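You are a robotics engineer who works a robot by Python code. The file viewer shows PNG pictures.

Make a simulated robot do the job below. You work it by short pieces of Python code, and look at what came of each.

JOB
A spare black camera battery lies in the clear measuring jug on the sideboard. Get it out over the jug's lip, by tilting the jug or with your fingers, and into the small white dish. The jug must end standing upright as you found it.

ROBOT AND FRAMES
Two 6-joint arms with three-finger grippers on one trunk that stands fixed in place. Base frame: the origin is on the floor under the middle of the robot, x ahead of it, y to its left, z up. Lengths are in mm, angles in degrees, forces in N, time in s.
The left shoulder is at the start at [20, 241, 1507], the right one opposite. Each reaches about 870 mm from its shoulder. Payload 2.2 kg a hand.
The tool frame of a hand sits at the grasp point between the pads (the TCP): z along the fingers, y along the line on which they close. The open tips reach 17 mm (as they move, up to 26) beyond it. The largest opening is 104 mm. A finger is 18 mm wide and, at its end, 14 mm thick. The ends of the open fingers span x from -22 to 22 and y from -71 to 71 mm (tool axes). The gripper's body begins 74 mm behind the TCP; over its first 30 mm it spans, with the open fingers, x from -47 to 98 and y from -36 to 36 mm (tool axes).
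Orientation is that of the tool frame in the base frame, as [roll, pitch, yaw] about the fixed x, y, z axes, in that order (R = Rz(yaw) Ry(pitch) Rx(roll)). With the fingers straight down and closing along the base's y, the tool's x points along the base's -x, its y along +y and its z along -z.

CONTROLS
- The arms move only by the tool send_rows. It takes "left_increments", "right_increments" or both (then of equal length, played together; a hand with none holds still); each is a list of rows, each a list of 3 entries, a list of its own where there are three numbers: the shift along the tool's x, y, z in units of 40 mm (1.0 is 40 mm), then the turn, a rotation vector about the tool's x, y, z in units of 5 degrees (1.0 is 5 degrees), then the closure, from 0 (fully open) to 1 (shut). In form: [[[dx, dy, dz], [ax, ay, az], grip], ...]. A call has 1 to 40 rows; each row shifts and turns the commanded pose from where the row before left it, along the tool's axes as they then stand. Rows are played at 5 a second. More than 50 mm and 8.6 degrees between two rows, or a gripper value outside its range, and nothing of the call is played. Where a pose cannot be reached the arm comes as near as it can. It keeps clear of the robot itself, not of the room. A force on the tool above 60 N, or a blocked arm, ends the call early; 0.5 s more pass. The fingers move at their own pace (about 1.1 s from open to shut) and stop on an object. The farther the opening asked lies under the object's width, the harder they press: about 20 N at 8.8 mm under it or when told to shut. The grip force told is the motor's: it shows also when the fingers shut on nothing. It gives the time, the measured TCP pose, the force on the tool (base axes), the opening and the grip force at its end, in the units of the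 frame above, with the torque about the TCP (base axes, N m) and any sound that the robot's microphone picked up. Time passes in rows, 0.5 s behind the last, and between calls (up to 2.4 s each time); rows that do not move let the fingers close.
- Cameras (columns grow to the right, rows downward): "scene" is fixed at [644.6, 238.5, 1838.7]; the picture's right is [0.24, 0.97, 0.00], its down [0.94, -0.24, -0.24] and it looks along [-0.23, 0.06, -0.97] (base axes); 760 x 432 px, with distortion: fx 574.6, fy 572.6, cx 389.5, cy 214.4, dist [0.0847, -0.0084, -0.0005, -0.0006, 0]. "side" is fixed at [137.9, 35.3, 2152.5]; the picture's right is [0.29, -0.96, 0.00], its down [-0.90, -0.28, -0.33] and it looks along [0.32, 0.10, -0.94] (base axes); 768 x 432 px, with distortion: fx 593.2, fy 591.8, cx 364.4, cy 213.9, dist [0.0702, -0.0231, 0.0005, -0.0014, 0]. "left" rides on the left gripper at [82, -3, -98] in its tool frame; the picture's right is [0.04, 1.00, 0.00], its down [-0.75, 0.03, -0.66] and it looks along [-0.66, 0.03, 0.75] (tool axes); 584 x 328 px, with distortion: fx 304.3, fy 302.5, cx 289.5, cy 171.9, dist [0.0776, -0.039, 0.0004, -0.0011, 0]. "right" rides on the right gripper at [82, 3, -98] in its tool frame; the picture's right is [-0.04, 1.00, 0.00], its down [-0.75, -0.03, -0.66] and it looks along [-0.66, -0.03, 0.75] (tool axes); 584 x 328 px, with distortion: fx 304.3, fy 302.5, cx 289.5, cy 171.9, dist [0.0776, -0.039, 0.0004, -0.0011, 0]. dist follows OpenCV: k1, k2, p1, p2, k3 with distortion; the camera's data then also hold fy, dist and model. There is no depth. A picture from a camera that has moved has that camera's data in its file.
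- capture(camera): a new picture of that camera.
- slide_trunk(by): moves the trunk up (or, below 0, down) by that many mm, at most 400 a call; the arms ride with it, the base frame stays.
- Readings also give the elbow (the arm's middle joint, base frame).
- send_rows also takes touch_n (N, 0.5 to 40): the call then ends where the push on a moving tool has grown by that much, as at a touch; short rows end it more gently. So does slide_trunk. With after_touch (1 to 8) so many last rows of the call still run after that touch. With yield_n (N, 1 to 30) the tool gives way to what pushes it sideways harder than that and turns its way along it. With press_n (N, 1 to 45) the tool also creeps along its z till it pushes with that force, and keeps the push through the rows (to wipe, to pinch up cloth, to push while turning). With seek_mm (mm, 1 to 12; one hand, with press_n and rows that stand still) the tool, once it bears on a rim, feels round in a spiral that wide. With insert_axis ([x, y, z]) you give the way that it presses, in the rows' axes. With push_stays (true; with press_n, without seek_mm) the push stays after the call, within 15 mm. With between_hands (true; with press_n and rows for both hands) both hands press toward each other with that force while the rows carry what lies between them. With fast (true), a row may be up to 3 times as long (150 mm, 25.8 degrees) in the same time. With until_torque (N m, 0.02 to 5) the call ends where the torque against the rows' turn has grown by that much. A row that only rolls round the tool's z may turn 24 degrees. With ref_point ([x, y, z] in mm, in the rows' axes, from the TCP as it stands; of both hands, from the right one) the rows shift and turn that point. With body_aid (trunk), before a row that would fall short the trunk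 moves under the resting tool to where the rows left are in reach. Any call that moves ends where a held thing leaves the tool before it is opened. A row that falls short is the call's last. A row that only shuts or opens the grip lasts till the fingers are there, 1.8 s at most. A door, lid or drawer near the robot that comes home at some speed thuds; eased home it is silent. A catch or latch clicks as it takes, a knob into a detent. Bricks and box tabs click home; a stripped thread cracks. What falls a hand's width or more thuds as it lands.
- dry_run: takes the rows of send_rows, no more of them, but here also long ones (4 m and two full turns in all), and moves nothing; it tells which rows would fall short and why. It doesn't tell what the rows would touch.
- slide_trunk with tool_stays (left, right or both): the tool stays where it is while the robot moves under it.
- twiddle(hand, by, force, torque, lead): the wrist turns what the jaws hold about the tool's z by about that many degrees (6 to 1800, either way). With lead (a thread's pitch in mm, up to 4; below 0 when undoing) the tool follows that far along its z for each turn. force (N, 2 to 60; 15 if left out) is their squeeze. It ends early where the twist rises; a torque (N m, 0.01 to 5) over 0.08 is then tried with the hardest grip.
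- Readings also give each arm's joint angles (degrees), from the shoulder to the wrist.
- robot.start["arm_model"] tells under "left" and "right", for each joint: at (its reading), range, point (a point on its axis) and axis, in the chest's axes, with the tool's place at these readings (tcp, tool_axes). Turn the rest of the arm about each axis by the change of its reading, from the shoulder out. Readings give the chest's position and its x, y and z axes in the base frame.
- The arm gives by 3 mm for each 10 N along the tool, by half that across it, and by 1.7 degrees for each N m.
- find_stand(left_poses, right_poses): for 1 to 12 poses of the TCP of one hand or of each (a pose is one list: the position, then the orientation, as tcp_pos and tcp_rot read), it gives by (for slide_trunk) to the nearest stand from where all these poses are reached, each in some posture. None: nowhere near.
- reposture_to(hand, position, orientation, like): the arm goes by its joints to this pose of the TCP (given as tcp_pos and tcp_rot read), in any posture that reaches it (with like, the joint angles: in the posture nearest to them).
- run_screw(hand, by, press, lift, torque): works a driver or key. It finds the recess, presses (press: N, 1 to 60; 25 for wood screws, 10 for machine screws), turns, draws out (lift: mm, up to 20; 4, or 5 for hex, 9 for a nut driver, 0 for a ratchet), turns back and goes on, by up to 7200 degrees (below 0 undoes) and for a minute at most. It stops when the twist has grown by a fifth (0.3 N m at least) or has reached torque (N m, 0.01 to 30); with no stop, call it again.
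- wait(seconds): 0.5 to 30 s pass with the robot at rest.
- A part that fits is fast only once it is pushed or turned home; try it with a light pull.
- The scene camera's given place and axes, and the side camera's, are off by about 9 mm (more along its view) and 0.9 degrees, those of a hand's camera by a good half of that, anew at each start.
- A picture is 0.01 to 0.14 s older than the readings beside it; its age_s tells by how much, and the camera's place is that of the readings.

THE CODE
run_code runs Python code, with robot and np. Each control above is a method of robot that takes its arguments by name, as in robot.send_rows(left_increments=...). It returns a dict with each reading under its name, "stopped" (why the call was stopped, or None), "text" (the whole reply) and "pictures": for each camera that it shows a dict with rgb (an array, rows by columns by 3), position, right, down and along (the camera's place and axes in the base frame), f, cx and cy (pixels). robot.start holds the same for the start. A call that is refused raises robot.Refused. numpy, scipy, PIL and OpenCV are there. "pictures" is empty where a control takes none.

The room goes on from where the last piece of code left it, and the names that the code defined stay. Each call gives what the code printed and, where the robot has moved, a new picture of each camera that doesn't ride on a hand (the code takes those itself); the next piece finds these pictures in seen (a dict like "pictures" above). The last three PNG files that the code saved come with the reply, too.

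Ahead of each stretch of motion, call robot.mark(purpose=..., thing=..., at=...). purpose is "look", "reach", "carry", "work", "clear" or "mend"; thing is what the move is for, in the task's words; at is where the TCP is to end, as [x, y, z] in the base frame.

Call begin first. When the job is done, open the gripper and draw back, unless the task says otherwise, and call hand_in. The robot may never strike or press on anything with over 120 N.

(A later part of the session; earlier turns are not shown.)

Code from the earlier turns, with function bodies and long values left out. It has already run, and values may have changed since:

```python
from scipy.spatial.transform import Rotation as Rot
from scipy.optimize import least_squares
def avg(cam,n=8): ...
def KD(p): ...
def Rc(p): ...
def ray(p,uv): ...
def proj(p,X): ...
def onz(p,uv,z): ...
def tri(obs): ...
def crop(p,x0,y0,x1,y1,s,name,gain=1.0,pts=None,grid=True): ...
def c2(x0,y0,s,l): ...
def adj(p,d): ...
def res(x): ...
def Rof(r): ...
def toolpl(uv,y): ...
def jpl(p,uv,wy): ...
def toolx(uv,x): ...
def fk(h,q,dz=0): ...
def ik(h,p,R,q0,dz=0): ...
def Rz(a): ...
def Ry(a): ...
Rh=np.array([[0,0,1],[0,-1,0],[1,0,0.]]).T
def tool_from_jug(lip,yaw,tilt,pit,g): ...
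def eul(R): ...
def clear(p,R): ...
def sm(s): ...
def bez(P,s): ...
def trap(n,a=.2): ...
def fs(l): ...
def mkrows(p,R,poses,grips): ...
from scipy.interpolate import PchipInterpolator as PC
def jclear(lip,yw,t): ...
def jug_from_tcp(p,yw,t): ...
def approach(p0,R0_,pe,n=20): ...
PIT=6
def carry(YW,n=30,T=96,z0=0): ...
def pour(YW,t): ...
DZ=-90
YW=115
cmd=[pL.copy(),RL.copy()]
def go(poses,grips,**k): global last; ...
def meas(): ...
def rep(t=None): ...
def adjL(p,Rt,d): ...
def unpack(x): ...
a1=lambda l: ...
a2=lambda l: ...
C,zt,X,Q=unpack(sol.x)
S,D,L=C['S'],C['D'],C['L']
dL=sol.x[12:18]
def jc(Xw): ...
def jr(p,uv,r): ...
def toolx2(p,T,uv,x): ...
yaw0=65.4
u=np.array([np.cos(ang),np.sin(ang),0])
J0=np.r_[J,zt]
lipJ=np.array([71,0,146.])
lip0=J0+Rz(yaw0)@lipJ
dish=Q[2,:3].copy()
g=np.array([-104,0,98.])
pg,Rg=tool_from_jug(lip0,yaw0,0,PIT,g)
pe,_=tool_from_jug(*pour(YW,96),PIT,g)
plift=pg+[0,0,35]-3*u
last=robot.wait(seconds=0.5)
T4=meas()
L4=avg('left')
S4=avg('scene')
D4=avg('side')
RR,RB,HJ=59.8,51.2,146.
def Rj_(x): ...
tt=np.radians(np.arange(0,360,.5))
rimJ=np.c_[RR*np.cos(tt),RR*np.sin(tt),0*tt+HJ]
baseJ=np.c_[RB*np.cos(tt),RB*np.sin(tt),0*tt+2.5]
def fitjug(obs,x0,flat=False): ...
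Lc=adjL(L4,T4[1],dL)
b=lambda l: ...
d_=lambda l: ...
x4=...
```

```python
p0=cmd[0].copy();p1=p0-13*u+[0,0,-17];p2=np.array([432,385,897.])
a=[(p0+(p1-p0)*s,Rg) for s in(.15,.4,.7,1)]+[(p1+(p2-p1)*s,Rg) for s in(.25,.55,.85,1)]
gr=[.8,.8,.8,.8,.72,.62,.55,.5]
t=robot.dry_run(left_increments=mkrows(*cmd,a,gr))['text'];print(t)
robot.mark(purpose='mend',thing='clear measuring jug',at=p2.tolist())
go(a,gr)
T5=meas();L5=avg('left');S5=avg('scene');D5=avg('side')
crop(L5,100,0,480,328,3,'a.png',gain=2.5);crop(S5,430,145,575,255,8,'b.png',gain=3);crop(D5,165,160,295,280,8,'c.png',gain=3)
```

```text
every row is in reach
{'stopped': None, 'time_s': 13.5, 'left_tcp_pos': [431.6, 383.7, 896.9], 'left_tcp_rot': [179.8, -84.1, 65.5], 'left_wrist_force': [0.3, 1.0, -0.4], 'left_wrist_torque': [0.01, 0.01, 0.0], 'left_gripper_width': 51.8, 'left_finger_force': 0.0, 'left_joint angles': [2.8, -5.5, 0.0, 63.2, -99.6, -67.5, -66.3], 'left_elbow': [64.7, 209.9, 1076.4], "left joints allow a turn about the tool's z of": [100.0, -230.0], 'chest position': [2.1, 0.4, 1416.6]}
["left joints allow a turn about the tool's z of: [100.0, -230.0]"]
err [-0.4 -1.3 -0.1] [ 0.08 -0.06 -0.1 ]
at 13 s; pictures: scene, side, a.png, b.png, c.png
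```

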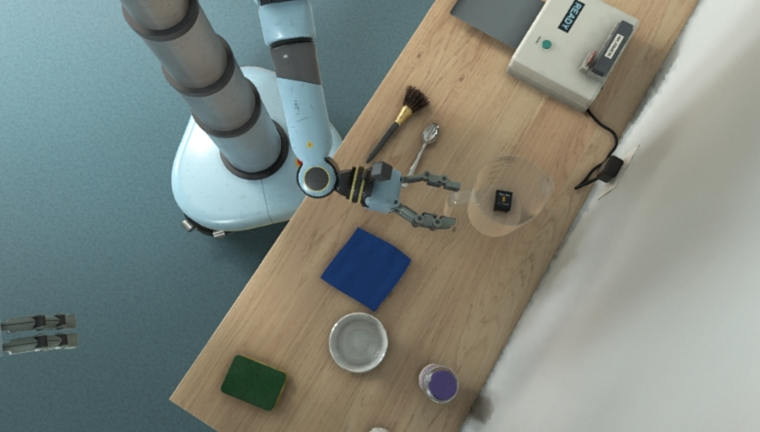

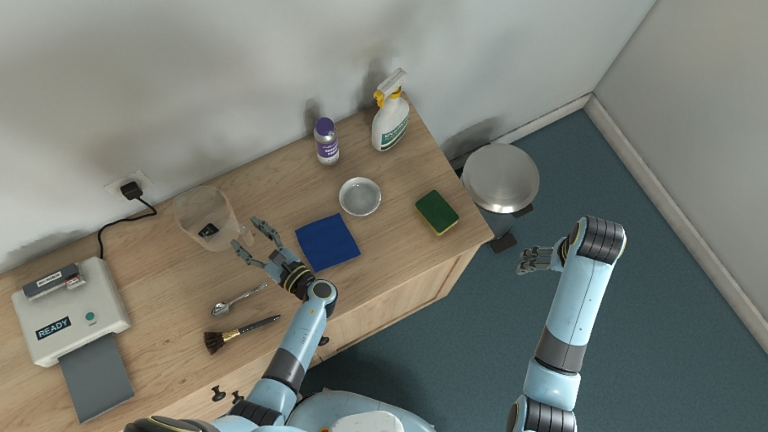

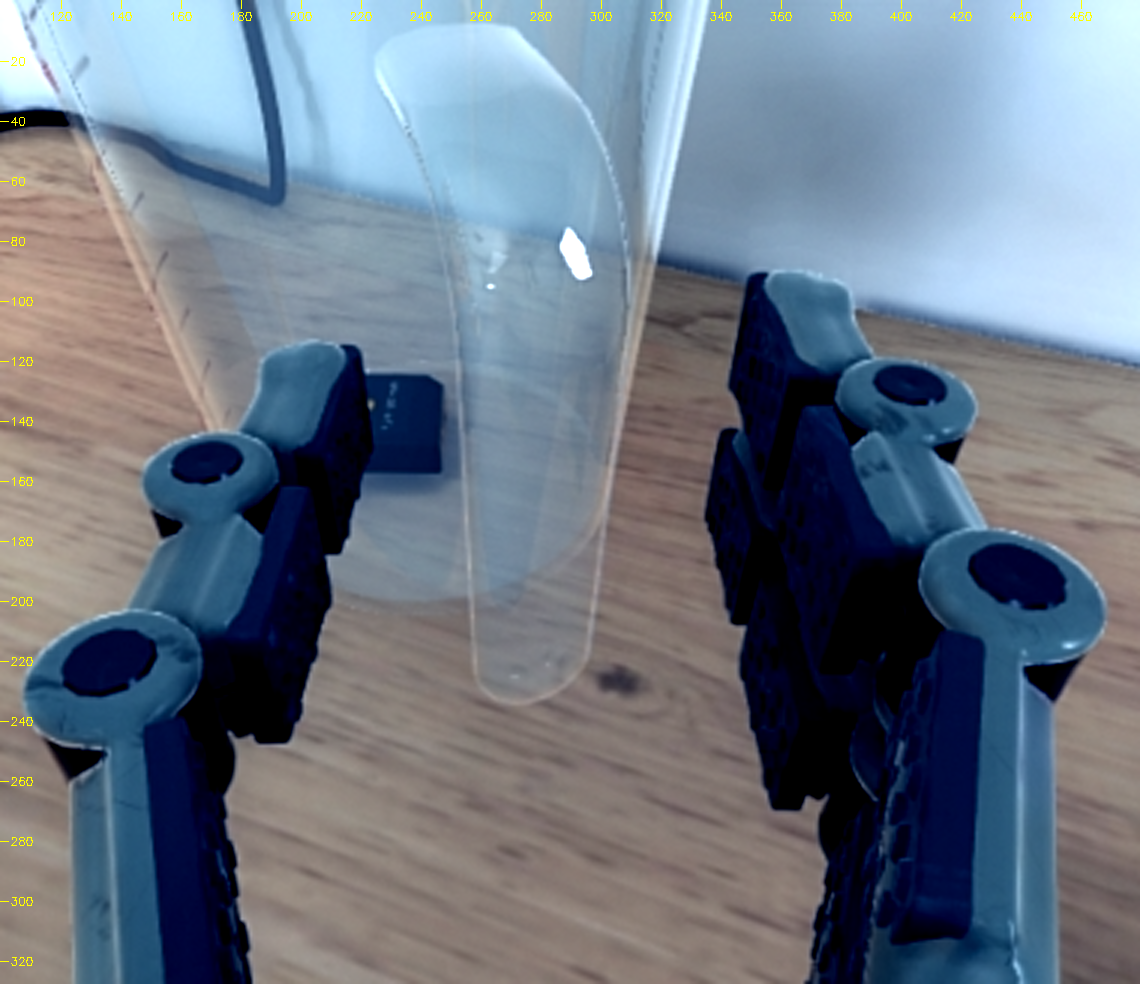

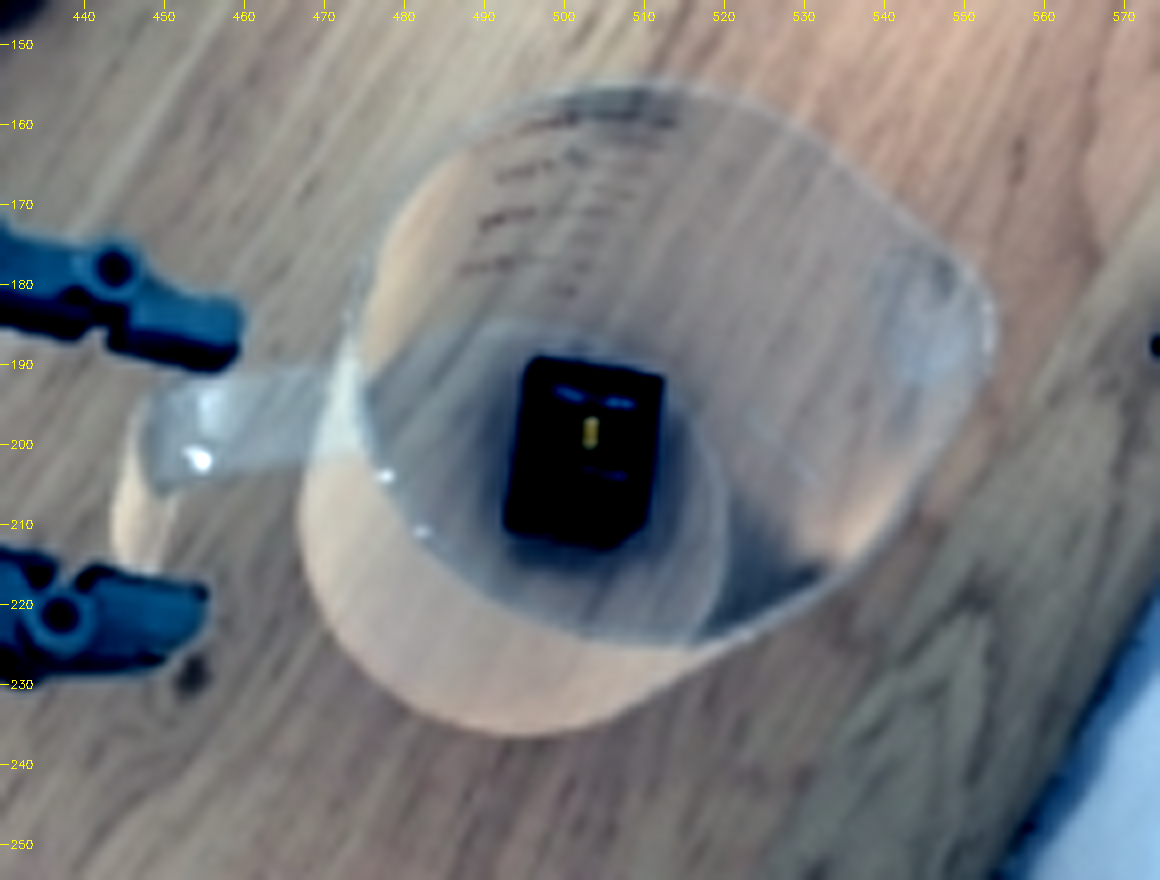

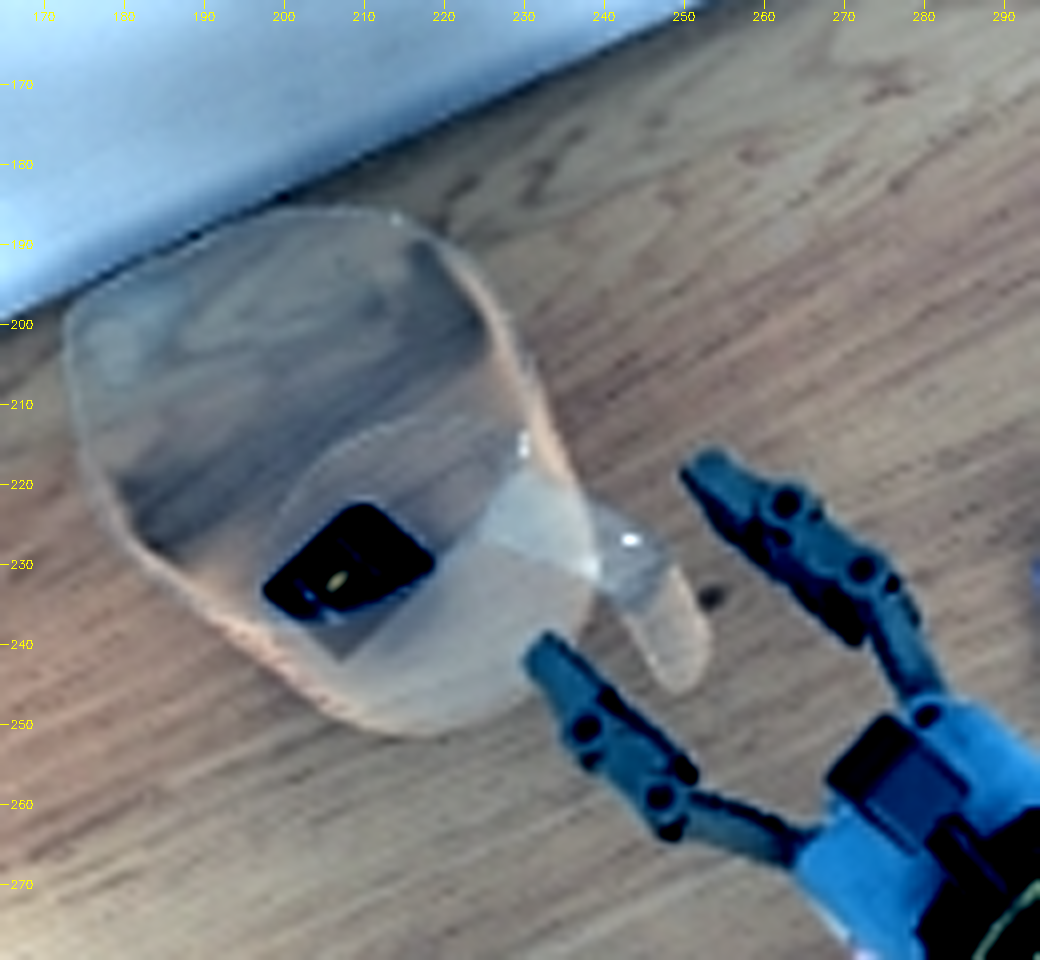

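```python
Lc=adjL(L5,T5[1],dL);b=lambda l:c2(430,145,8,l)
x5=fitjug([(Lc,'base',a2([(350,595),(430,602),(540,570),(595,525)])),(Lc,[-96,0,26],a2([(527,704)])),
(S,'rim',b([(650,80),(540,100),(780,118),(386,476),(423,531),(520,608),(670,645),(352,330)])),
(S,'base',b([(299,520),(330,630),(420,715),(520,737)])),(S,[71,0,146],b([(997,320)])),
(D,'rim',d_([(524,445),(396,217),(310,207),(500,310),(150,570),(85,460)])),(D,'base',d_([(350,720),(420,737),(500,715),(595,590)])),(D,[71,0,146],d_([(69,308)]))],np.r_[447,487,799,84,0,0],flat=True)
bar=Rj_(x5)@[-96,0,98]+x5[:3];print('bar',bar,T5[1].T@(bar-T5[0]))
print('printer',tri([(S,(513.5,58)),(D,(120,321))]),tri([(S,(546,44)),(D,(89.5,315.7))]),tri([(S,(450,13)),(D,(134.5,395.5))]),onz(S,(506,72),zt),onz(S,(584,113),zt))
q5=np.array(last['left_joint angles'])
for ty in(70,74,78,84):
  for pit in(6,12):
    R=Rz(ty)@Ry(pit)@Rh;p=bar-9*R[:,2]
    print(ty,pit,ik('left',p,R,q5,DZ)[0].round(1),robot.dry_run(left_increments=mkrows(*cmd,[(p,R)],.5))['text'])
for pit in(0,10,20):
  for nm,bb,yw in(('now',bar,x5[3]),('home',J0+Rz(yaw0)@[-96,0,98],yaw0)):
    R=Rz(yw-90)@Ry(pit)@Rh;p=bb-14*R[:,2]
    for q0 in([-10,20,0,80,-40,50,-140],[-10,20,0,80,140,-50,40],[-10,20,0,80,-160,-50,0]):
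        q,e=ik('left',p,R,q0,DZ);print(pit,nm,q.round(),round(e,1),fk('left',q,DZ)[2][[3,5]].round().tolist())
```

```text
jug [449.14 492.39 799.16  82.69  -0.03  -0.  ] res [ 1.9  2.6  2.5  0.3  0.1 -0.7  0.   0.3  0.7 -0.3 -0.1  0.2  0.2 -0.9 -0.6 -0.8 -0.8 -0.   0.7  0.3 -0.3  0.1  0.3  0.9  0.5  0.5  0.4 -0.4 -0.4 -0.1  0.6
 -0.3  0.2 -0.3 -0. ]
bar [436.91 397.13 897.12] [ 1.7  -0.79 14.32]
printer (array([183.67, 593.95, 854.06]), [array([ 0.7, -0.4]), array([0.7, 0.1])]) (array([174.99, 656.84, 862.47]), [array([ 0.6, -0.3]), array([0.7, 0.1])]) (array([ 50.5 , 508.06, 828.3 ]), [array([ 0.3, -0.2]), array([0.4, 0. ])]) [183.96 589.64 799.12] [302.84 711.43 799.12]
70 6 [  6.2  -5.4   0.   58.9 -97.5 -72.1 -65.9] every row is in reach
70 12 [  4.2  -5.4   0.   66.1 -89.8 -69.5 -73.3] every row is in reach
74 6 [  9.2  -5.7   0.   55.  -96.1 -76.3 -65.1] every row is in reach
74 12 [  6.9  -5.7   0.   62.7 -89.  -73.6 -72.1] every row is in reach
78 6 [ 12.4  -5.9   0.   50.6 -94.6 -80.4 -63.8] every row is in reach
78 12 [  9.8  -5.9   0.   58.9 -88.  -77.7 -70.7] every row is in reach
84 6 [ 17.8  -6.    0.   42.7 -91.7 -86.2 -61. ] every row is in reach
84 12 [ 14.5  -6.    0.   52.4 -86.  -83.5 -68. ] every row is in reach
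0 now [ -14.   22.    0.   67.   -3.   38. -156.] 0.0 [[-26.0, 369.0, 1100.0], [213.0, 426.0, 897.0]]
0 now [-12.  25.   0.  67. 164. -37.  37.] 29.9 [[-17.0, 384.0, 1105.0], [226.0, 448.0, 910.0]]
0 now [ -18.   20.    0.   78. -164.  -28.    5.] 36.4 [[-53.0, 359.0, 1101.0], [206.0, 392.0, 918.0]]
0 home [  -2.   28.    0.   48.  -24.   59. -137.] 0.0 [[38.0, 404.0, 1114.0], [242.0, 516.0, 897.0]]
0 home [ -2.  28.   0.  47. 156. -59.  43.] 0.0 [[38.0, 404.0, 1114.0], [242.0, 516.0, 897.0]]
0 home [ -21.   27.    0.   82. -164.  -24.   11.] 92.3 [[-62.0, 398.0, 1121.0], [204.0, 432.0, 949.0]]
10 now [ -18.   25.    0.   78.   -9.   22. -148.] 0.0 [[-47.0, 385.0, 1111.0], [216.0, 425.0, 937.0]]
10 now [-18.  26.   0.  79. 164. -21.  39.] 9.7 [[-44.0, 391.0, 1113.0], [221.0, 431.0, 942.0]]
10 now [ -21.   23.    0.   85. -164.  -14.    6.] 28.0 [[-63.0, 375.0, 1110.0], [210.0, 398.0, 950.0]]
10 home [  -9.   32.    0.   62.  -32.   44. -126.] 0.0 [[6.0, 422.0, 1124.0], [245.0, 515.0, 937.0]]
10 home [ -9.  32.   0.  62. 148. -44.  54.] 0.0 [[6.0, 422.0, 1124.0], [245.0, 515.0, 936.0]]
10 home [ -23.   30.    0.   88. -164.  -12.    9.] 85.3 [[-68.0, 412.0, 1131.0], [208.0, 433.0, 975.0]]
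20 now [ -20.   28.    0.   87.  -45.    9. -110.] 0.0 [[-55.0, 402.0, 1122.0], [226.0, 424.0, 975.0]]
20 now [-20.  28.   0.  87. 135.  -9.  70.] 0.0 [[-55.0, 402.0, 1122.0], [226.0, 424.0, 975.0]]
20 now [ -22.   26.    0.   91. -164.   -0.    7.] 23.0 [[-66.0, 390.0, 1118.0], [221.0, 400.0, 981.0]]
20 home [ -12.   35.    0.   72.  -48.   33. -108.] 0.0 [[-10.0, 438.0, 1136.0], [255.0, 510.0, 975.0]]
20 home [-12.  35.   0.  72. 132. -33.  72.] 0.0 [[-10.0, 438.0, 1136.0], [255.0, 510.0, 975.0]]
20 home [ -24.   32.    0.   93. -164.   -1.    7.] 80.5 [[-69.0, 421.0, 1137.0], [217.0, 429.0, 999.0]]
at 13 s; pictures: scene, side
```

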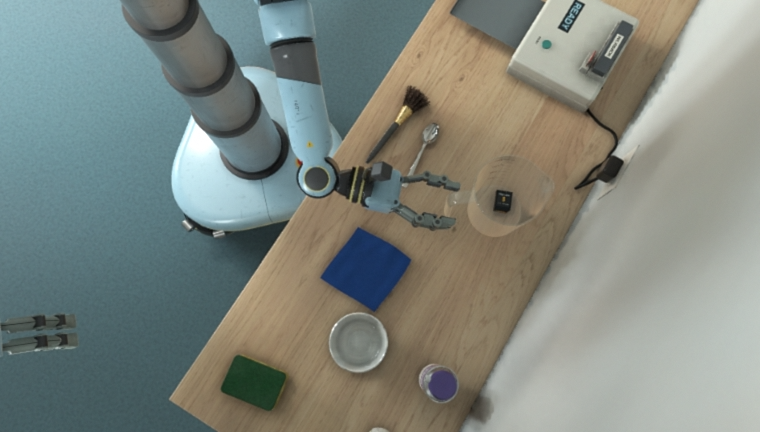

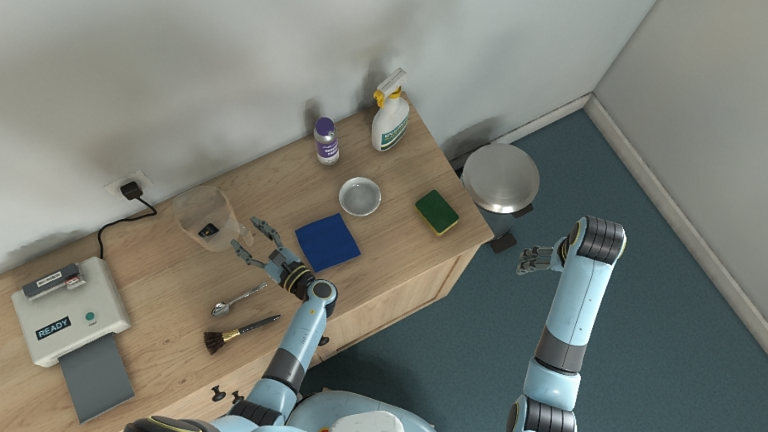

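```python
home=dict(J0=J0.copy(),yaw=yaw0,lip=lip0.copy())
PIT=4;g=np.array([-106,0,98.]);yaw1=82.8;J1=np.r_[449.3,492.4,zt];lip1=J1+Rz(yaw1)@lipJ
pg,Rg1=tool_from_jug(lip1,yaw1,0,PIT,g);print(pg)
def slerp(Ra,Rb,s): return Rot.from_rotvec(Rot.from_matrix(Rb@Ra.T).as_rotvec()*s).as_matrix()@Ra
p0,R0_=cmd[0].copy(),cmd[1].copy()
a=[(p0+(pg-p0)*s,slerp(R0_,Rg1,s)) for s in trap(6,.3)]
plift=pg+[0,2,30]
lift=[(pg+(plift-pg)*s,Rg1) for s in trap(6,.3)]
t=robot.dry_run(left_increments=mkrows(*cmd,a+lift,.5))['text'];print(t)
if 'every row' in t:
    robot.mark(purpose='mend',thing='handle of the clear measuring jug',at=pg.tolist())
    go(a+[(pg,Rg1)]*5,[.5,.5,.5,.52,.56,.62,.7,.77,.85,1,1])
    T6=meas();L6=avg('left',4)
    if last['left_finger_force']>17 and last['left_gripper_width']>17:
        robot.mark(purpose='carry',thing='clear measuring jug with the battery',at=pe.tolist())
        go(lift+[lift[-1]]*2,1.0)
    T7=meas();L7=avg('left',6);S7=avg('scene',6);D7=avg('side',6)
    crop(L6,100,0,480,328,3,'a.png',gain=2);crop(L7,100,0,480,328,3,'b.png',gain=2);crop(S7,430,135,575,245,8,'c.png',gain=3)
```

```text
[436.01 387.24 897.12]
every row is in reach
{'stopped': None, 'time_s': 16.9, 'left_tcp_pos': [435.4, 386.0, 897.1], 'left_tcp_rot': [-179.7, -86.0, 82.2], 'left_wrist_force': [0.4, -0.6, 0.8], 'left_mean force': [0.36, 0.1, 0.25], 'left_wrist_torque': [-0.04, -0.06, -0.06], 'left_gripper_width': 19.4, 'left_finger_force': 20.1, 'left_joint angles': [17.9, -6.2, 0.0, 41.3, -94.4, -86.3, -59.4], 'left_elbow': [155.1, 201.2, 1100.4], "left joints allow a turn about the tool's z of": [110.0, -230.0], 'chest position': [2.2, 0.2, 1416.6]}
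["left joints allow a turn about the tool's z of: [110.0, -230.0]"]
err [-0.61 -1.24 -0.02] [ 0.    0.02 -0.3 ]
{'stopped': None, 'time_s': 19.2, 'left_tcp_pos': [435.2, 388.4, 928.5], 'left_tcp_rot': [179.4, -86.2, 83.3], 'left_wrist_force': [0.4, -0.8, -1.7], 'left_mean force': [0.15, -0.07, -1.91], 'left_wrist_torque': [-0.22, 0.04, 0.0], 'left_gripper_width': 19.4, 'left_finger_force': 20.0, 'left_joint angles': [13.4, -6.6, 0.0, 54.2, -94.5, -85.6, -67.7], 'left_elbow': [127.6, 202.3, 1092.3], "left joints allow a turn about the tool's z of": [100.0, -240.0], 'chest position': [2.3, 0.5, 1416.6]}
["left joints allow a turn about the tool's z of: [100.0, -240.0]"]
err [-0.81 -0.84  1.38] [ 0.19 -0.06 -0.1 ]
at 19 s; pictures: scene, side, a.png, b.png, c.png
```

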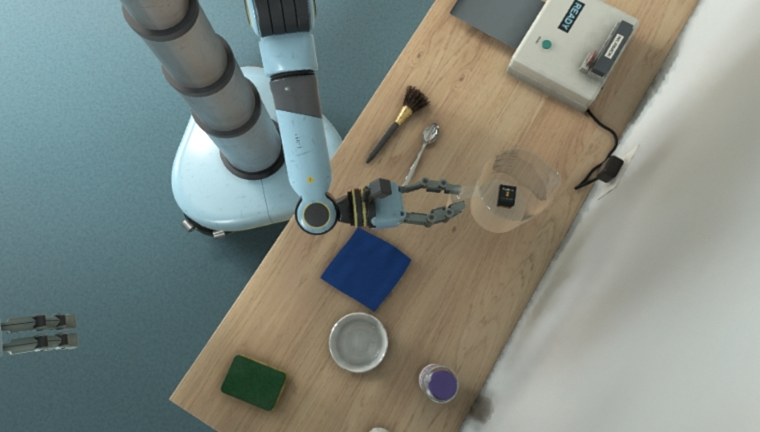

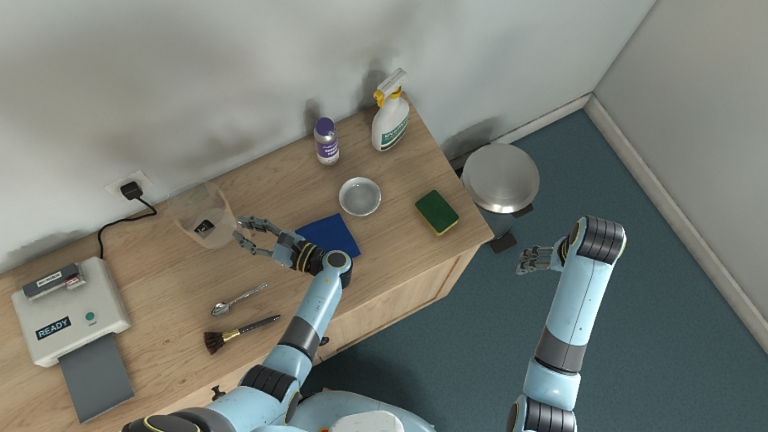

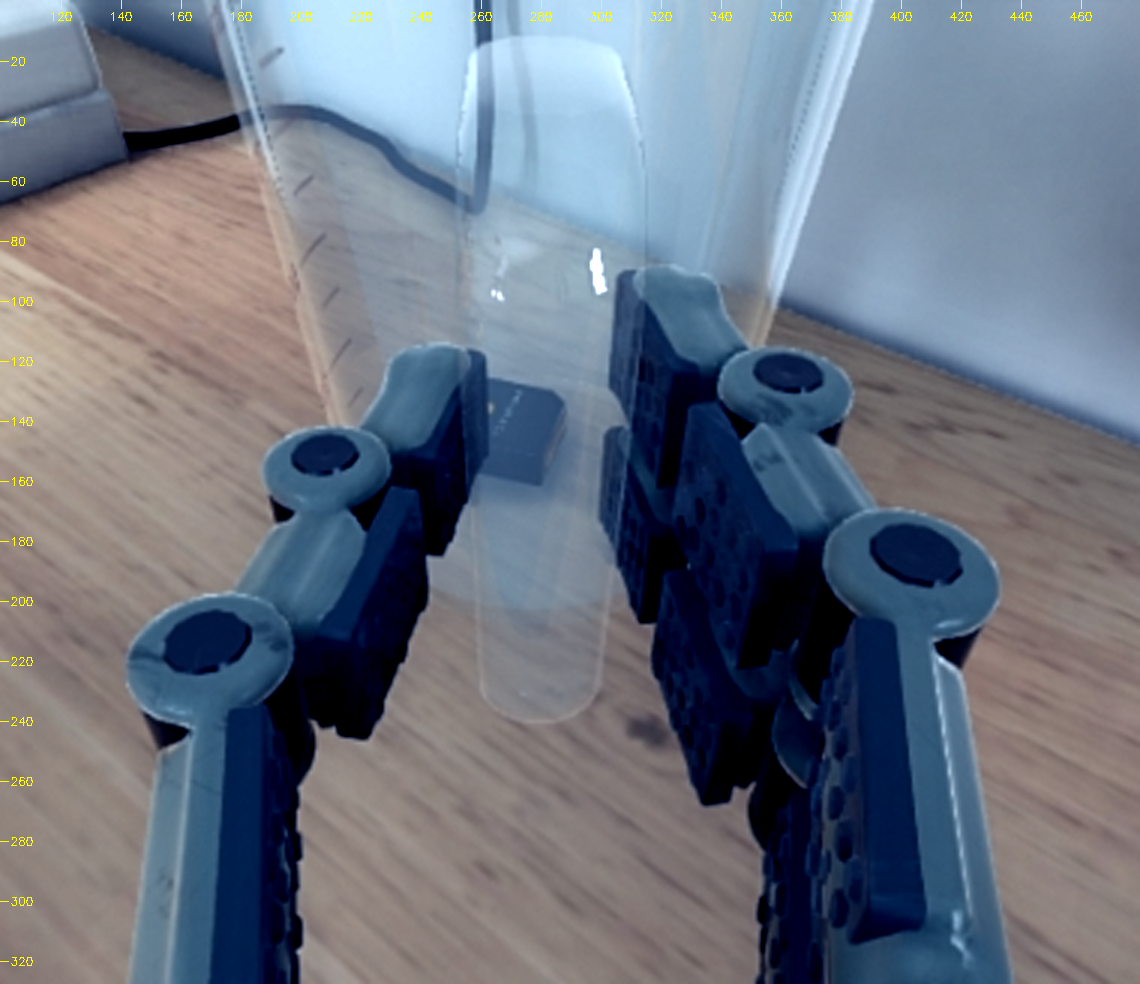

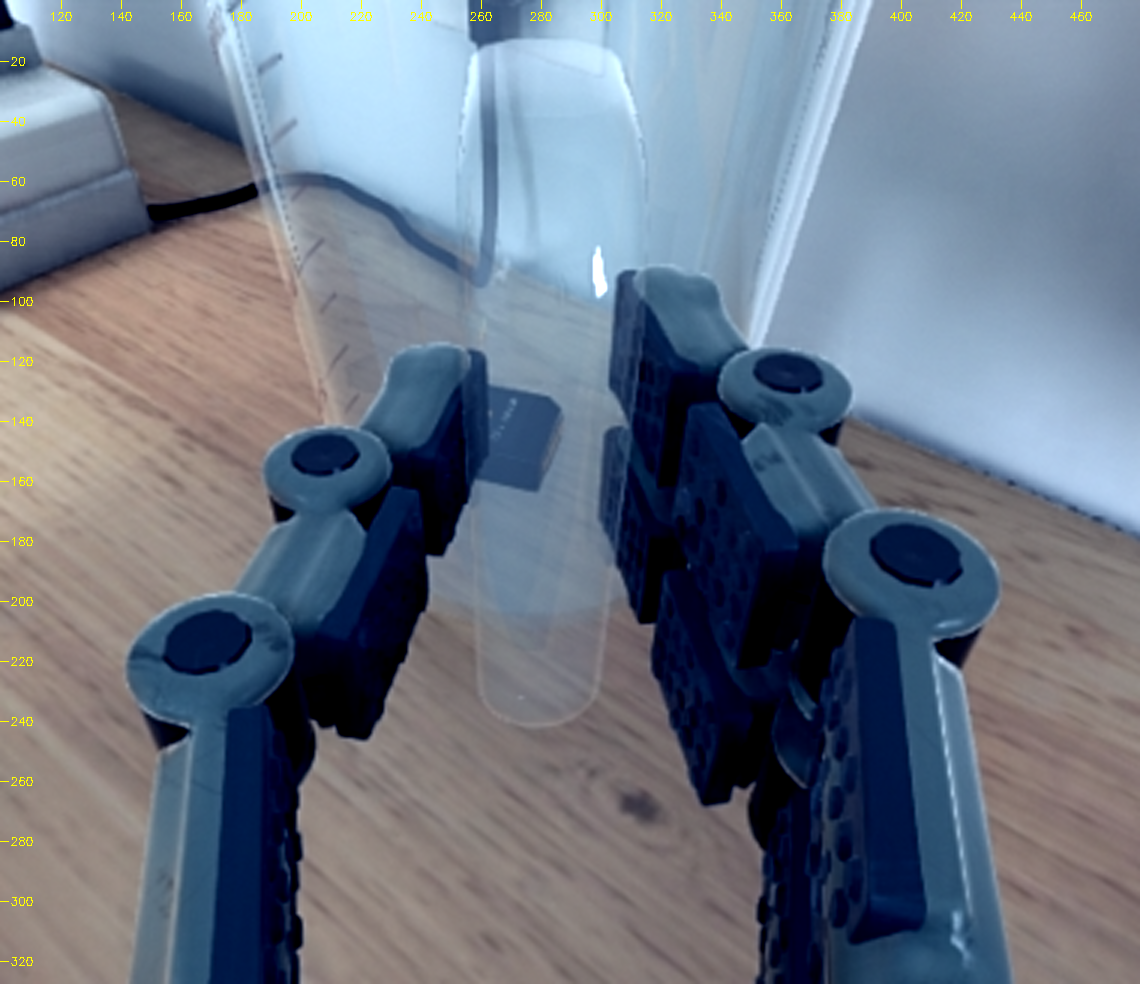

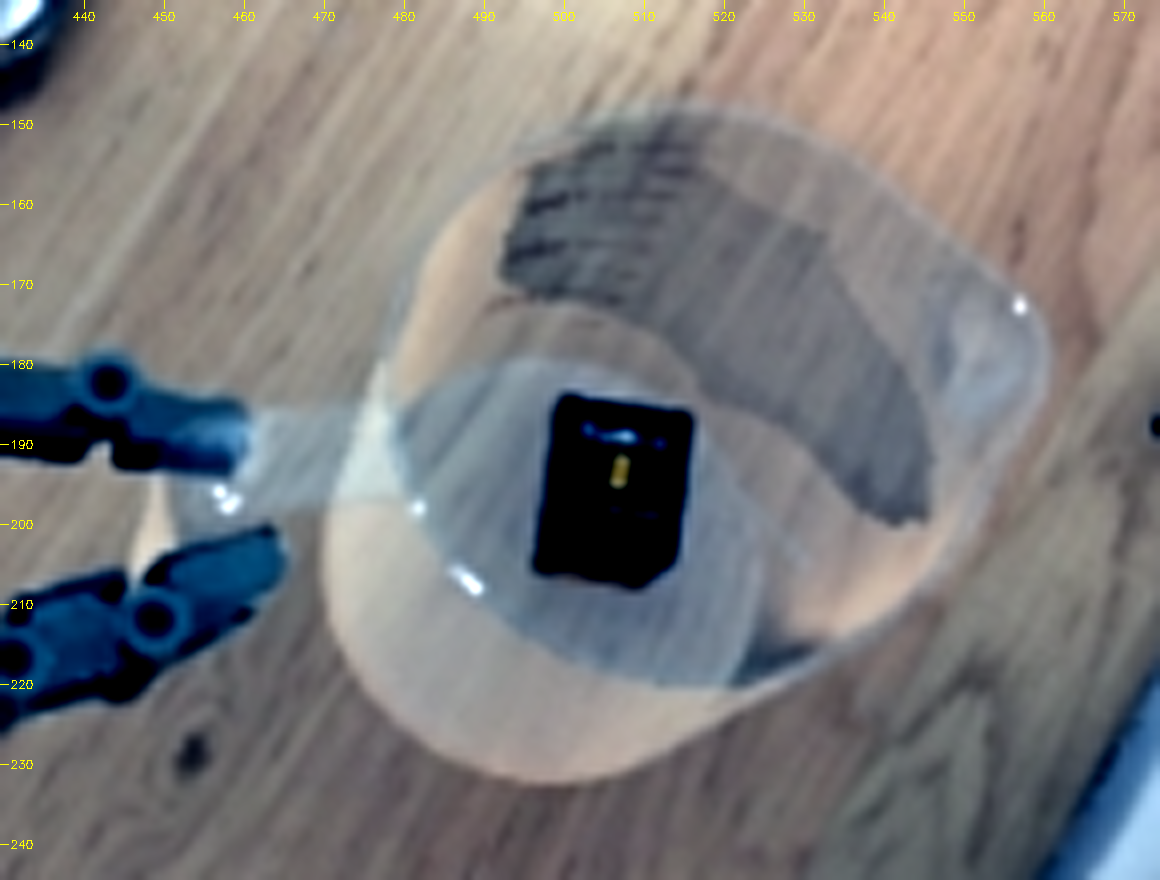

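```python
def pour(YW,t): return (dish+Rz(YW)@[np.interp(t,[93,103],[-2,-22]),0,np.interp(t,[93,103],[24,9])],YW,t)
def carry2(ps,yws,n=30,T=93):
    pe,_=tool_from_jug(*pour(YW,T),PIT,g);out=[]
    for s in trap(n):
        kk=[0,.2,.45,.7,.85,1]
        t=T*PC(kk,[0,.2,.49,.76,.895,1])(s);f=PC(kk,[0,.05,.26,.58,.79,1])(s);fx=PC(kk,[0,.13,.38,.68,.84,1])(s)
        z=PC(kk,[ps[2],ps[2]+52,ps[2]+94,pe[2]+4,pe[2]+5,pe[2]])(s)
        p=np.r_[ps[:2]+(pe-ps)[:2]*[fx,f],z];yw=yws+(YW-yws)*PC(kk,[0,.1,.34,.64,.82,1])(s)
        out.append((jug_from_tcp(p,yw,t),float(yw),float(t)))
    return out
js=carry2(plift,yaw1,30);bpath=[tool_from_jug(l,y,t,PIT,g) for l,y,t in js]
q=np.array(last['left_joint angles'])
for j,(p,R) in zip(js,bpath):
    q,e=ik('left',p,R,q,DZ);print(p.round(),q.round(),round(e,1),round(j[2]),j[0].round(),jclear(*j))
print(robot.dry_run(left_increments=mkrows(*cmd,bpath+[tool_from_jug(*pour(YW,t),PIT,g) for t in(98,103,108,113,118,123,128,133)],1))['text'])
```

```text
[436. 389. 928.] [ 14.  -6.   0.  54. -94. -85. -68.] 0.0 0 [458. 565. 975.] {'tab': 30, 'dish': 248, 'can': 238, 'spr': 359, 'wall': 60}
[437. 389. 931.] [ 13.  -6.   0.  56. -93. -85. -69.] 0.0 1 [459. 566. 976.] {'tab': 31, 'dish': 246, 'can': 237, 'spr': 359, 'wall': 59}
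[439. 389. 936.] [ 13.  -7.   0.  59. -91. -85. -72.] 0.0 3 [461. 567. 976.] {'tab': 32, 'dish': 243, 'can': 237, 'spr': 358, 'wall': 57}
[442. 388. 943.] [ 12.  -7.   0.  62. -89. -84. -75.] 0.0 5 [463. 567. 976.] {'tab': 33, 'dish': 239, 'can': 235, 'spr': 357, 'wall': 55}
[446. 386. 952.] [ 12.  -7.   0.  66. -86. -85. -79.] 0.0 8 [465. 567. 976.] {'tab': 35, 'dish': 232, 'can': 232, 'spr': 352, 'wall': 53}
[451. 384. 962.] [ 12.  -7.   0.  70. -82. -85. -83.] 0.0 11 [469. 566. 974.] {'tab': 36, 'dish': 223, 'can': 224, 'spr': 343, 'wall': 51}
[458. 380. 972.] [ 13.  -7.   0.  73. -78. -86. -87.] 0.0 15 [472. 563. 971.] {'tab': 37, 'dish': 212, 'can': 214, 'spr': 333, 'wall': 50}
[464. 377. 981.] [ 15.  -7.   0.  75. -74. -88. -91.] 0.0 19 [476. 559. 967.] {'tab': 37, 'dish': 200, 'can': 204, 'spr': 321, 'wall': 49}
[472. 371. 989.] [ 16.  -7.   0.  77. -69. -91. -94.] 0.0 24 [480. 553. 962.] {'tab': 37, 'dish': 187, 'can': 192, 'spr': 308, 'wall': 49}
[480. 364. 997.] [ 19.  -7.   0.  78. -65. -94. -96.] 0.0 28 [485. 543. 956.] {'tab': 37, 'dish': 172, 'can': 178, 'spr': 292, 'wall': 51}
[ 488.  356. 1005.] [ 21.  -7.   0.  78. -60. -97. -97.] 0.0 33 [489. 530. 949.] {'tab': 38, 'dish': 155, 'can': 164, 'spr': 275, 'wall': 55}
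[ 498.  346. 1011.] [  24.   -7.    0.   78.  -56. -100.  -97.] 0.0 37 [494. 516. 942.] {'tab': 39, 'dish': 139, 'can': 149, 'spr': 256, 'wall': 59}
[ 507.  336. 1017.] [  26.   -7.    0.   77.  -51. -103.  -97.] 0.0 42 [499. 500. 934.] {'tab': 40, 'dish': 123, 'can': 135, 'spr': 238, 'wall': 64}
[ 516.  326. 1022.] [  29.   -6.    0.   76.  -47. -105.  -95.] 0.0 46 [505. 483. 927.] {'tab': 41, 'dish': 107, 'can': 121, 'spr': 219, 'wall': 69}
[ 526.  315. 1027.] [  32.   -6.    0.   74.  -42. -107.  -94.] 0.0 51 [512. 464. 920.] {'tab': 44, 'dish': 92, 'can': 109, 'spr': 200, 'wall': 75}
[ 537.  303. 1031.] [  34.   -6.    0.   72.  -37. -109.  -91.] 0.0 55 [519. 443. 913.] {'tab': 47, 'dish': 76, 'can': 97, 'spr': 179, 'wall': 81}
[ 547.  291. 1035.] [  37.   -5.    0.   70.  -32. -110.  -88.] 0.0 59 [527. 420. 907.] {'tab': 50, 'dish': 58, 'can': 87, 'spr': 159, 'wall': 87}
[ 558.  277. 1038.] [  39.   -5.    0.   67.  -27. -110.  -85.] 0.0 64 [536. 397. 901.] {'tab': 54, 'dish': 39, 'can': 77, 'spr': 138, 'wall': 94}
[ 568.  264. 1040.] [  42.   -5.    0.   65.  -23. -110.  -82.] 0.0 68 [545. 373. 895.] {'tab': 58, 'dish': 27, 'can': 68, 'spr': 119, 'wall': 101}
[ 578.  251. 1041.] [  44.   -5.    0.   62.  -18. -109.  -78.] 0.0 71 [554. 350. 889.] {'tab': 62, 'dish': 27, 'can': 61, 'spr': 101, 'wall': 108}
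[ 587.  237. 1042.] [  45.   -5.    0.   60.  -14. -108.  -75.] 0.0 75 [563. 326. 883.] {'tab': 65, 'dish': 31, 'can': 55, 'spr': 86, 'wall': 115}
[ 597.  223. 1042.] [  47.   -5.    0.   57.  -10. -106.  -72.] 0.0 79 [573. 302. 878.] {'tab': 69, 'dish': 35, 'can': 50, 'spr': 73, 'wall': 122}
[ 606.  209. 1042.] [  48.   -5.    0.   55.   -7. -104.  -70.] 0.0 82 [583. 278. 873.] {'tab': 74, 'dish': 39, 'can': 46, 'spr': 62, 'wall': 129}
[ 615.  196. 1042.] [  50.   -5.    0.   52.   -4. -102.  -67.] 0.0 85 [593. 255. 870.] {'tab': 70, 'dish': 41, 'can': 43, 'spr': 54, 'wall': 135}
[ 623.  183. 1041.] [  51.   -5.    0.   49.   -2. -100.  -65.] 0.0 88 [603. 235. 866.] {'tab': 67, 'dish': 32, 'can': 46, 'spr': 47, 'wall': 140}
[ 630.  173. 1040.] [ 52.  -5.   0.  47.  -0. -98. -63.] 0.0 90 [611. 218. 863.] {'tab': 64, 'dish': 29, 'can': 51, 'spr': 43, 'wall': 145}
[ 635.  165. 1039.] [ 53.  -6.   0.  45.   1. -96. -62.] 0.0 91 [617. 206. 861.] {'tab': 62, 'dish': 27, 'can': 56, 'spr': 39, 'wall': 148}
[ 639.  159. 1038.] [ 54.  -6.   0.  44.   2. -94. -61.] 0.0 92 [622. 197. 859.] {'tab': 60, 'dish': 25, 'can': 60, 'spr': 37, 'wall': 150}
[ 641.  156. 1037.] [ 54.  -6.   0.  43.   2. -93. -60.] 0.0 93 [625. 192. 858.] {'tab': 59, 'dish': 24, 'can': 63, 'spr': 36, 'wall': 151}
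[ 642.  155. 1037.] [ 54.  -6.   0.  42.   3. -93. -60.] 0.0 93 [626. 190. 858.] {'tab': 59, 'dish': 24, 'can': 64, 'spr': 35, 'wall': 152}
every row is in reach
at 19 s; pictures: scene, side
```

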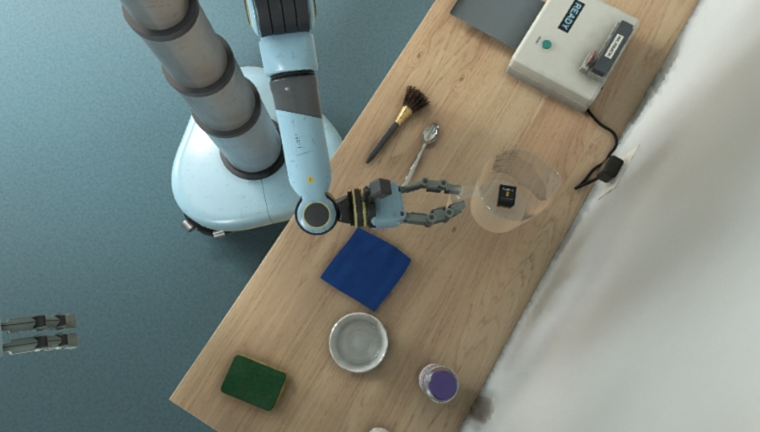

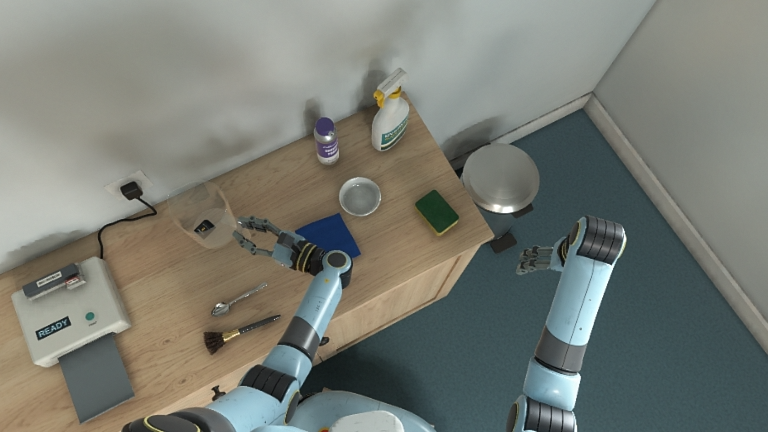

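```python
noz=[onz(D,(375,95),z) for z in(1000,1040,1070)]+[onz(D,(381,107),z) for z in(980,1010)];print(noz)
rt=Rz(YW)@[0,-1,0];lat=[(n-dish)@rt for n in noz];print(lat)
if min(lat)>75:
    robot.mark(purpose='carry',thing='clear measuring jug with the battery',at=bpath[-1][0].tolist())
    go(bpath,1.0)
    T8=meas();L8=avg('left',6);S8=avg('scene',6);D8=avg('side',6);R8=avg('right',6)
    crop(L8,0,0,584,328,2,'a.png',gain=1.5);crop(D8,280,100,460,260,6,'b.png',gain=1.5);crop(R8,0,0,584,328,2,'c.png',gain=1.5)
```

```text
[array([ 805.36,  212.34, 1000.  ]), array([ 782.44,  206.27, 1040.  ]), array([ 765.25,  201.72, 1070.  ]), array([791.54, 193.44, 980.  ]), array([ 774.98,  189.44, 1010.  ])]
[np.float64(172.2059945162688), np.float64(148.86425447186778), np.float64(131.35794943856695), np.float64(151.68563830628355), np.float64(134.9944357890777)]
{'stopped': None, 'time_s': 25.7, 'left_tcp_pos': [642.1, 152.9, 1036.5], 'left_tcp_rot': [179.8, 6.6, 114.7], 'left_wrist_force': [0.5, 0.5, -1.9], 'left_wrist_torque': [0.08, 0.04, 0.04], 'left_gripper_width': 19.4, 'left_finger_force': 20.0, 'left_joint angles': [53.8, -6.4, 0.0, 43.5, 1.8, -93.7, -60.0], 'left_elbow': [310.8, 200.9, 1240.1], "left joints allow a turn about the tool's z of": [110.0, -230.0], 'chest position': [2.6, -0.1, 1416.5]}
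["left joints allow a turn about the tool's z of: [110.0, -230.0]"]
err [-0.11 -1.86 -0.53] [ 0.45 -0.01 -0.28]
at 26 s; pictures: scene, side, a.png, b.png, c.png
```

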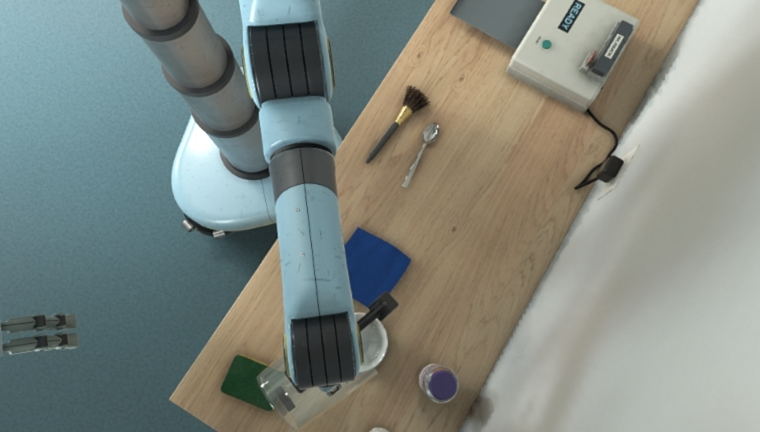

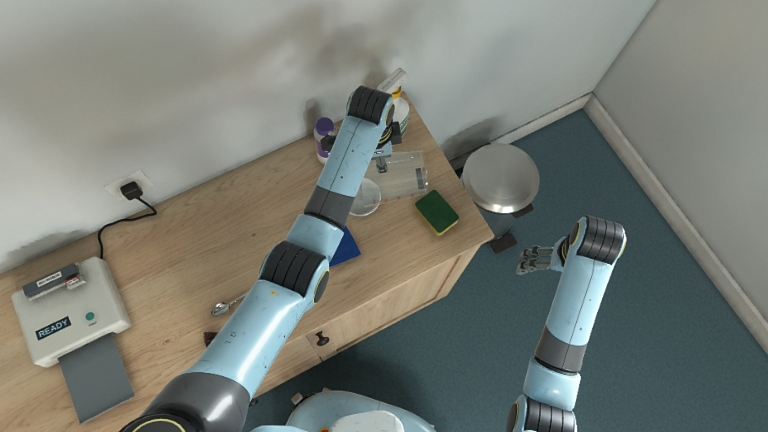

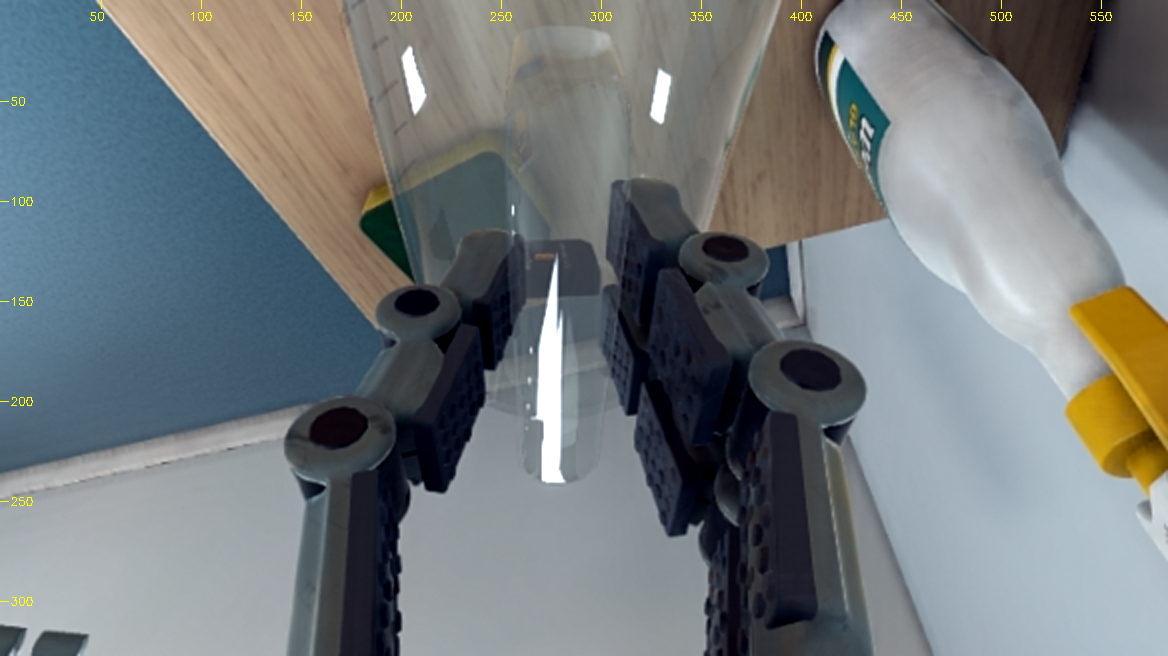

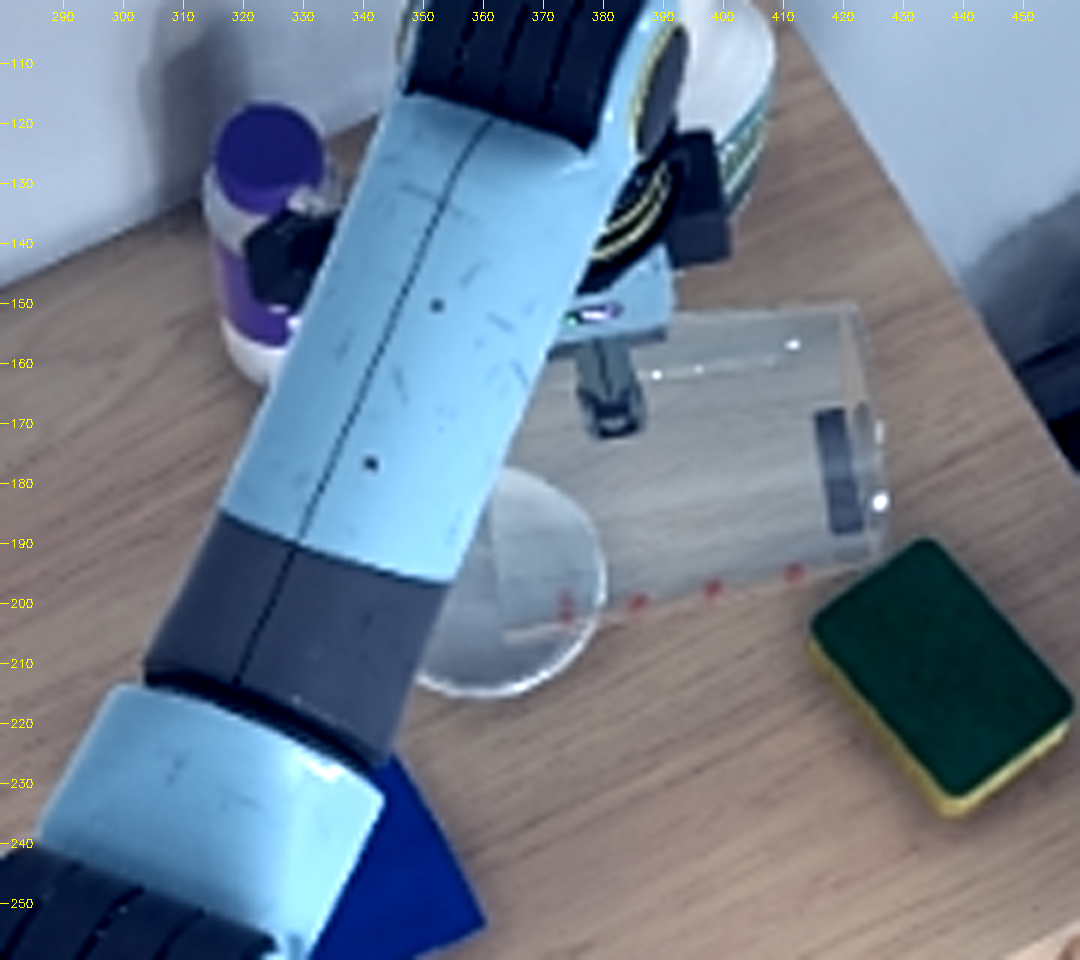

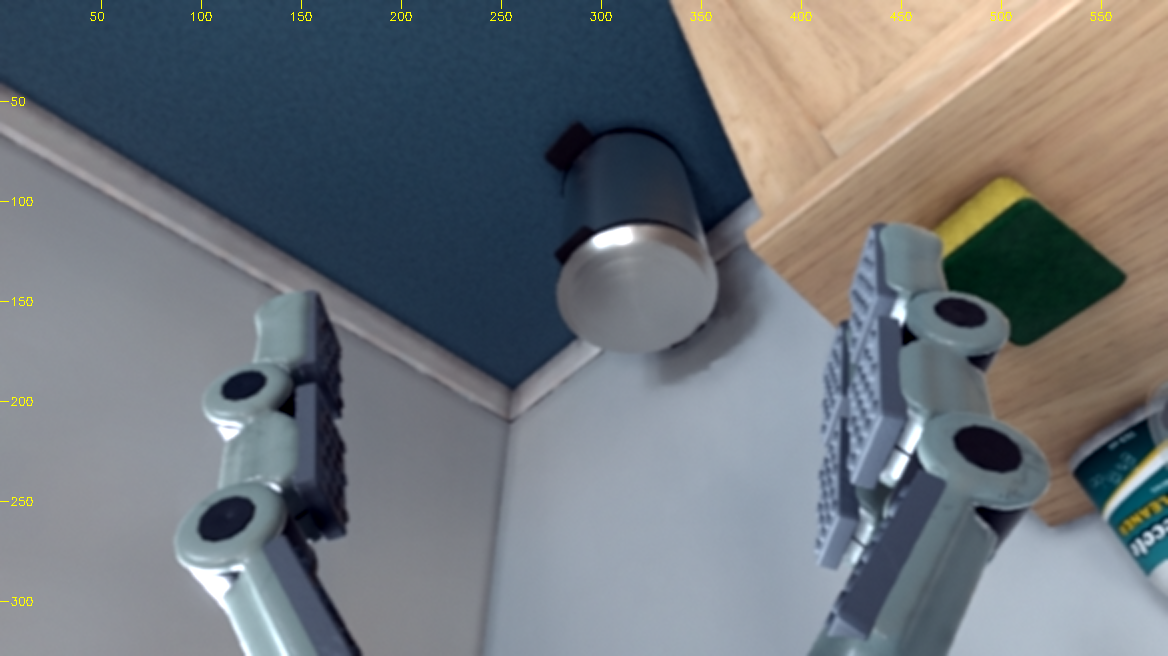

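```python
def jugpose(T):
    Rj=T[1]@(Ry(PIT)@Rh).T;return T[0]-Rj@g,Rj
def ov(cam,T):
    o,Rj=jugpose(T);P=np.r_[rimJ[::15],baseJ[::15],[lipJ]]@Rj.T+o
    return proj(cam,np.r_[P,[dish]])
o,Rj=jugpose(T8);print('lip',Rz(YW).T@(o+Rj@lipJ-dish))
crop(D8,330,135,450,225,9,'a.png',gain=2.5,pts=ov(D,T8));crop(S8,240,300,410,432,7,'b.png',gain=2.5,pts=ov(S,T8))
crop(L8,100,0,480,328,3,'c.png',gain=2,pts=ov(adjL(L8,T8[1],dL),T8))
```

```text
lip [-2.39  0.07 23.75]
at 26 s; pictures: a.png, b.png, c.png
```

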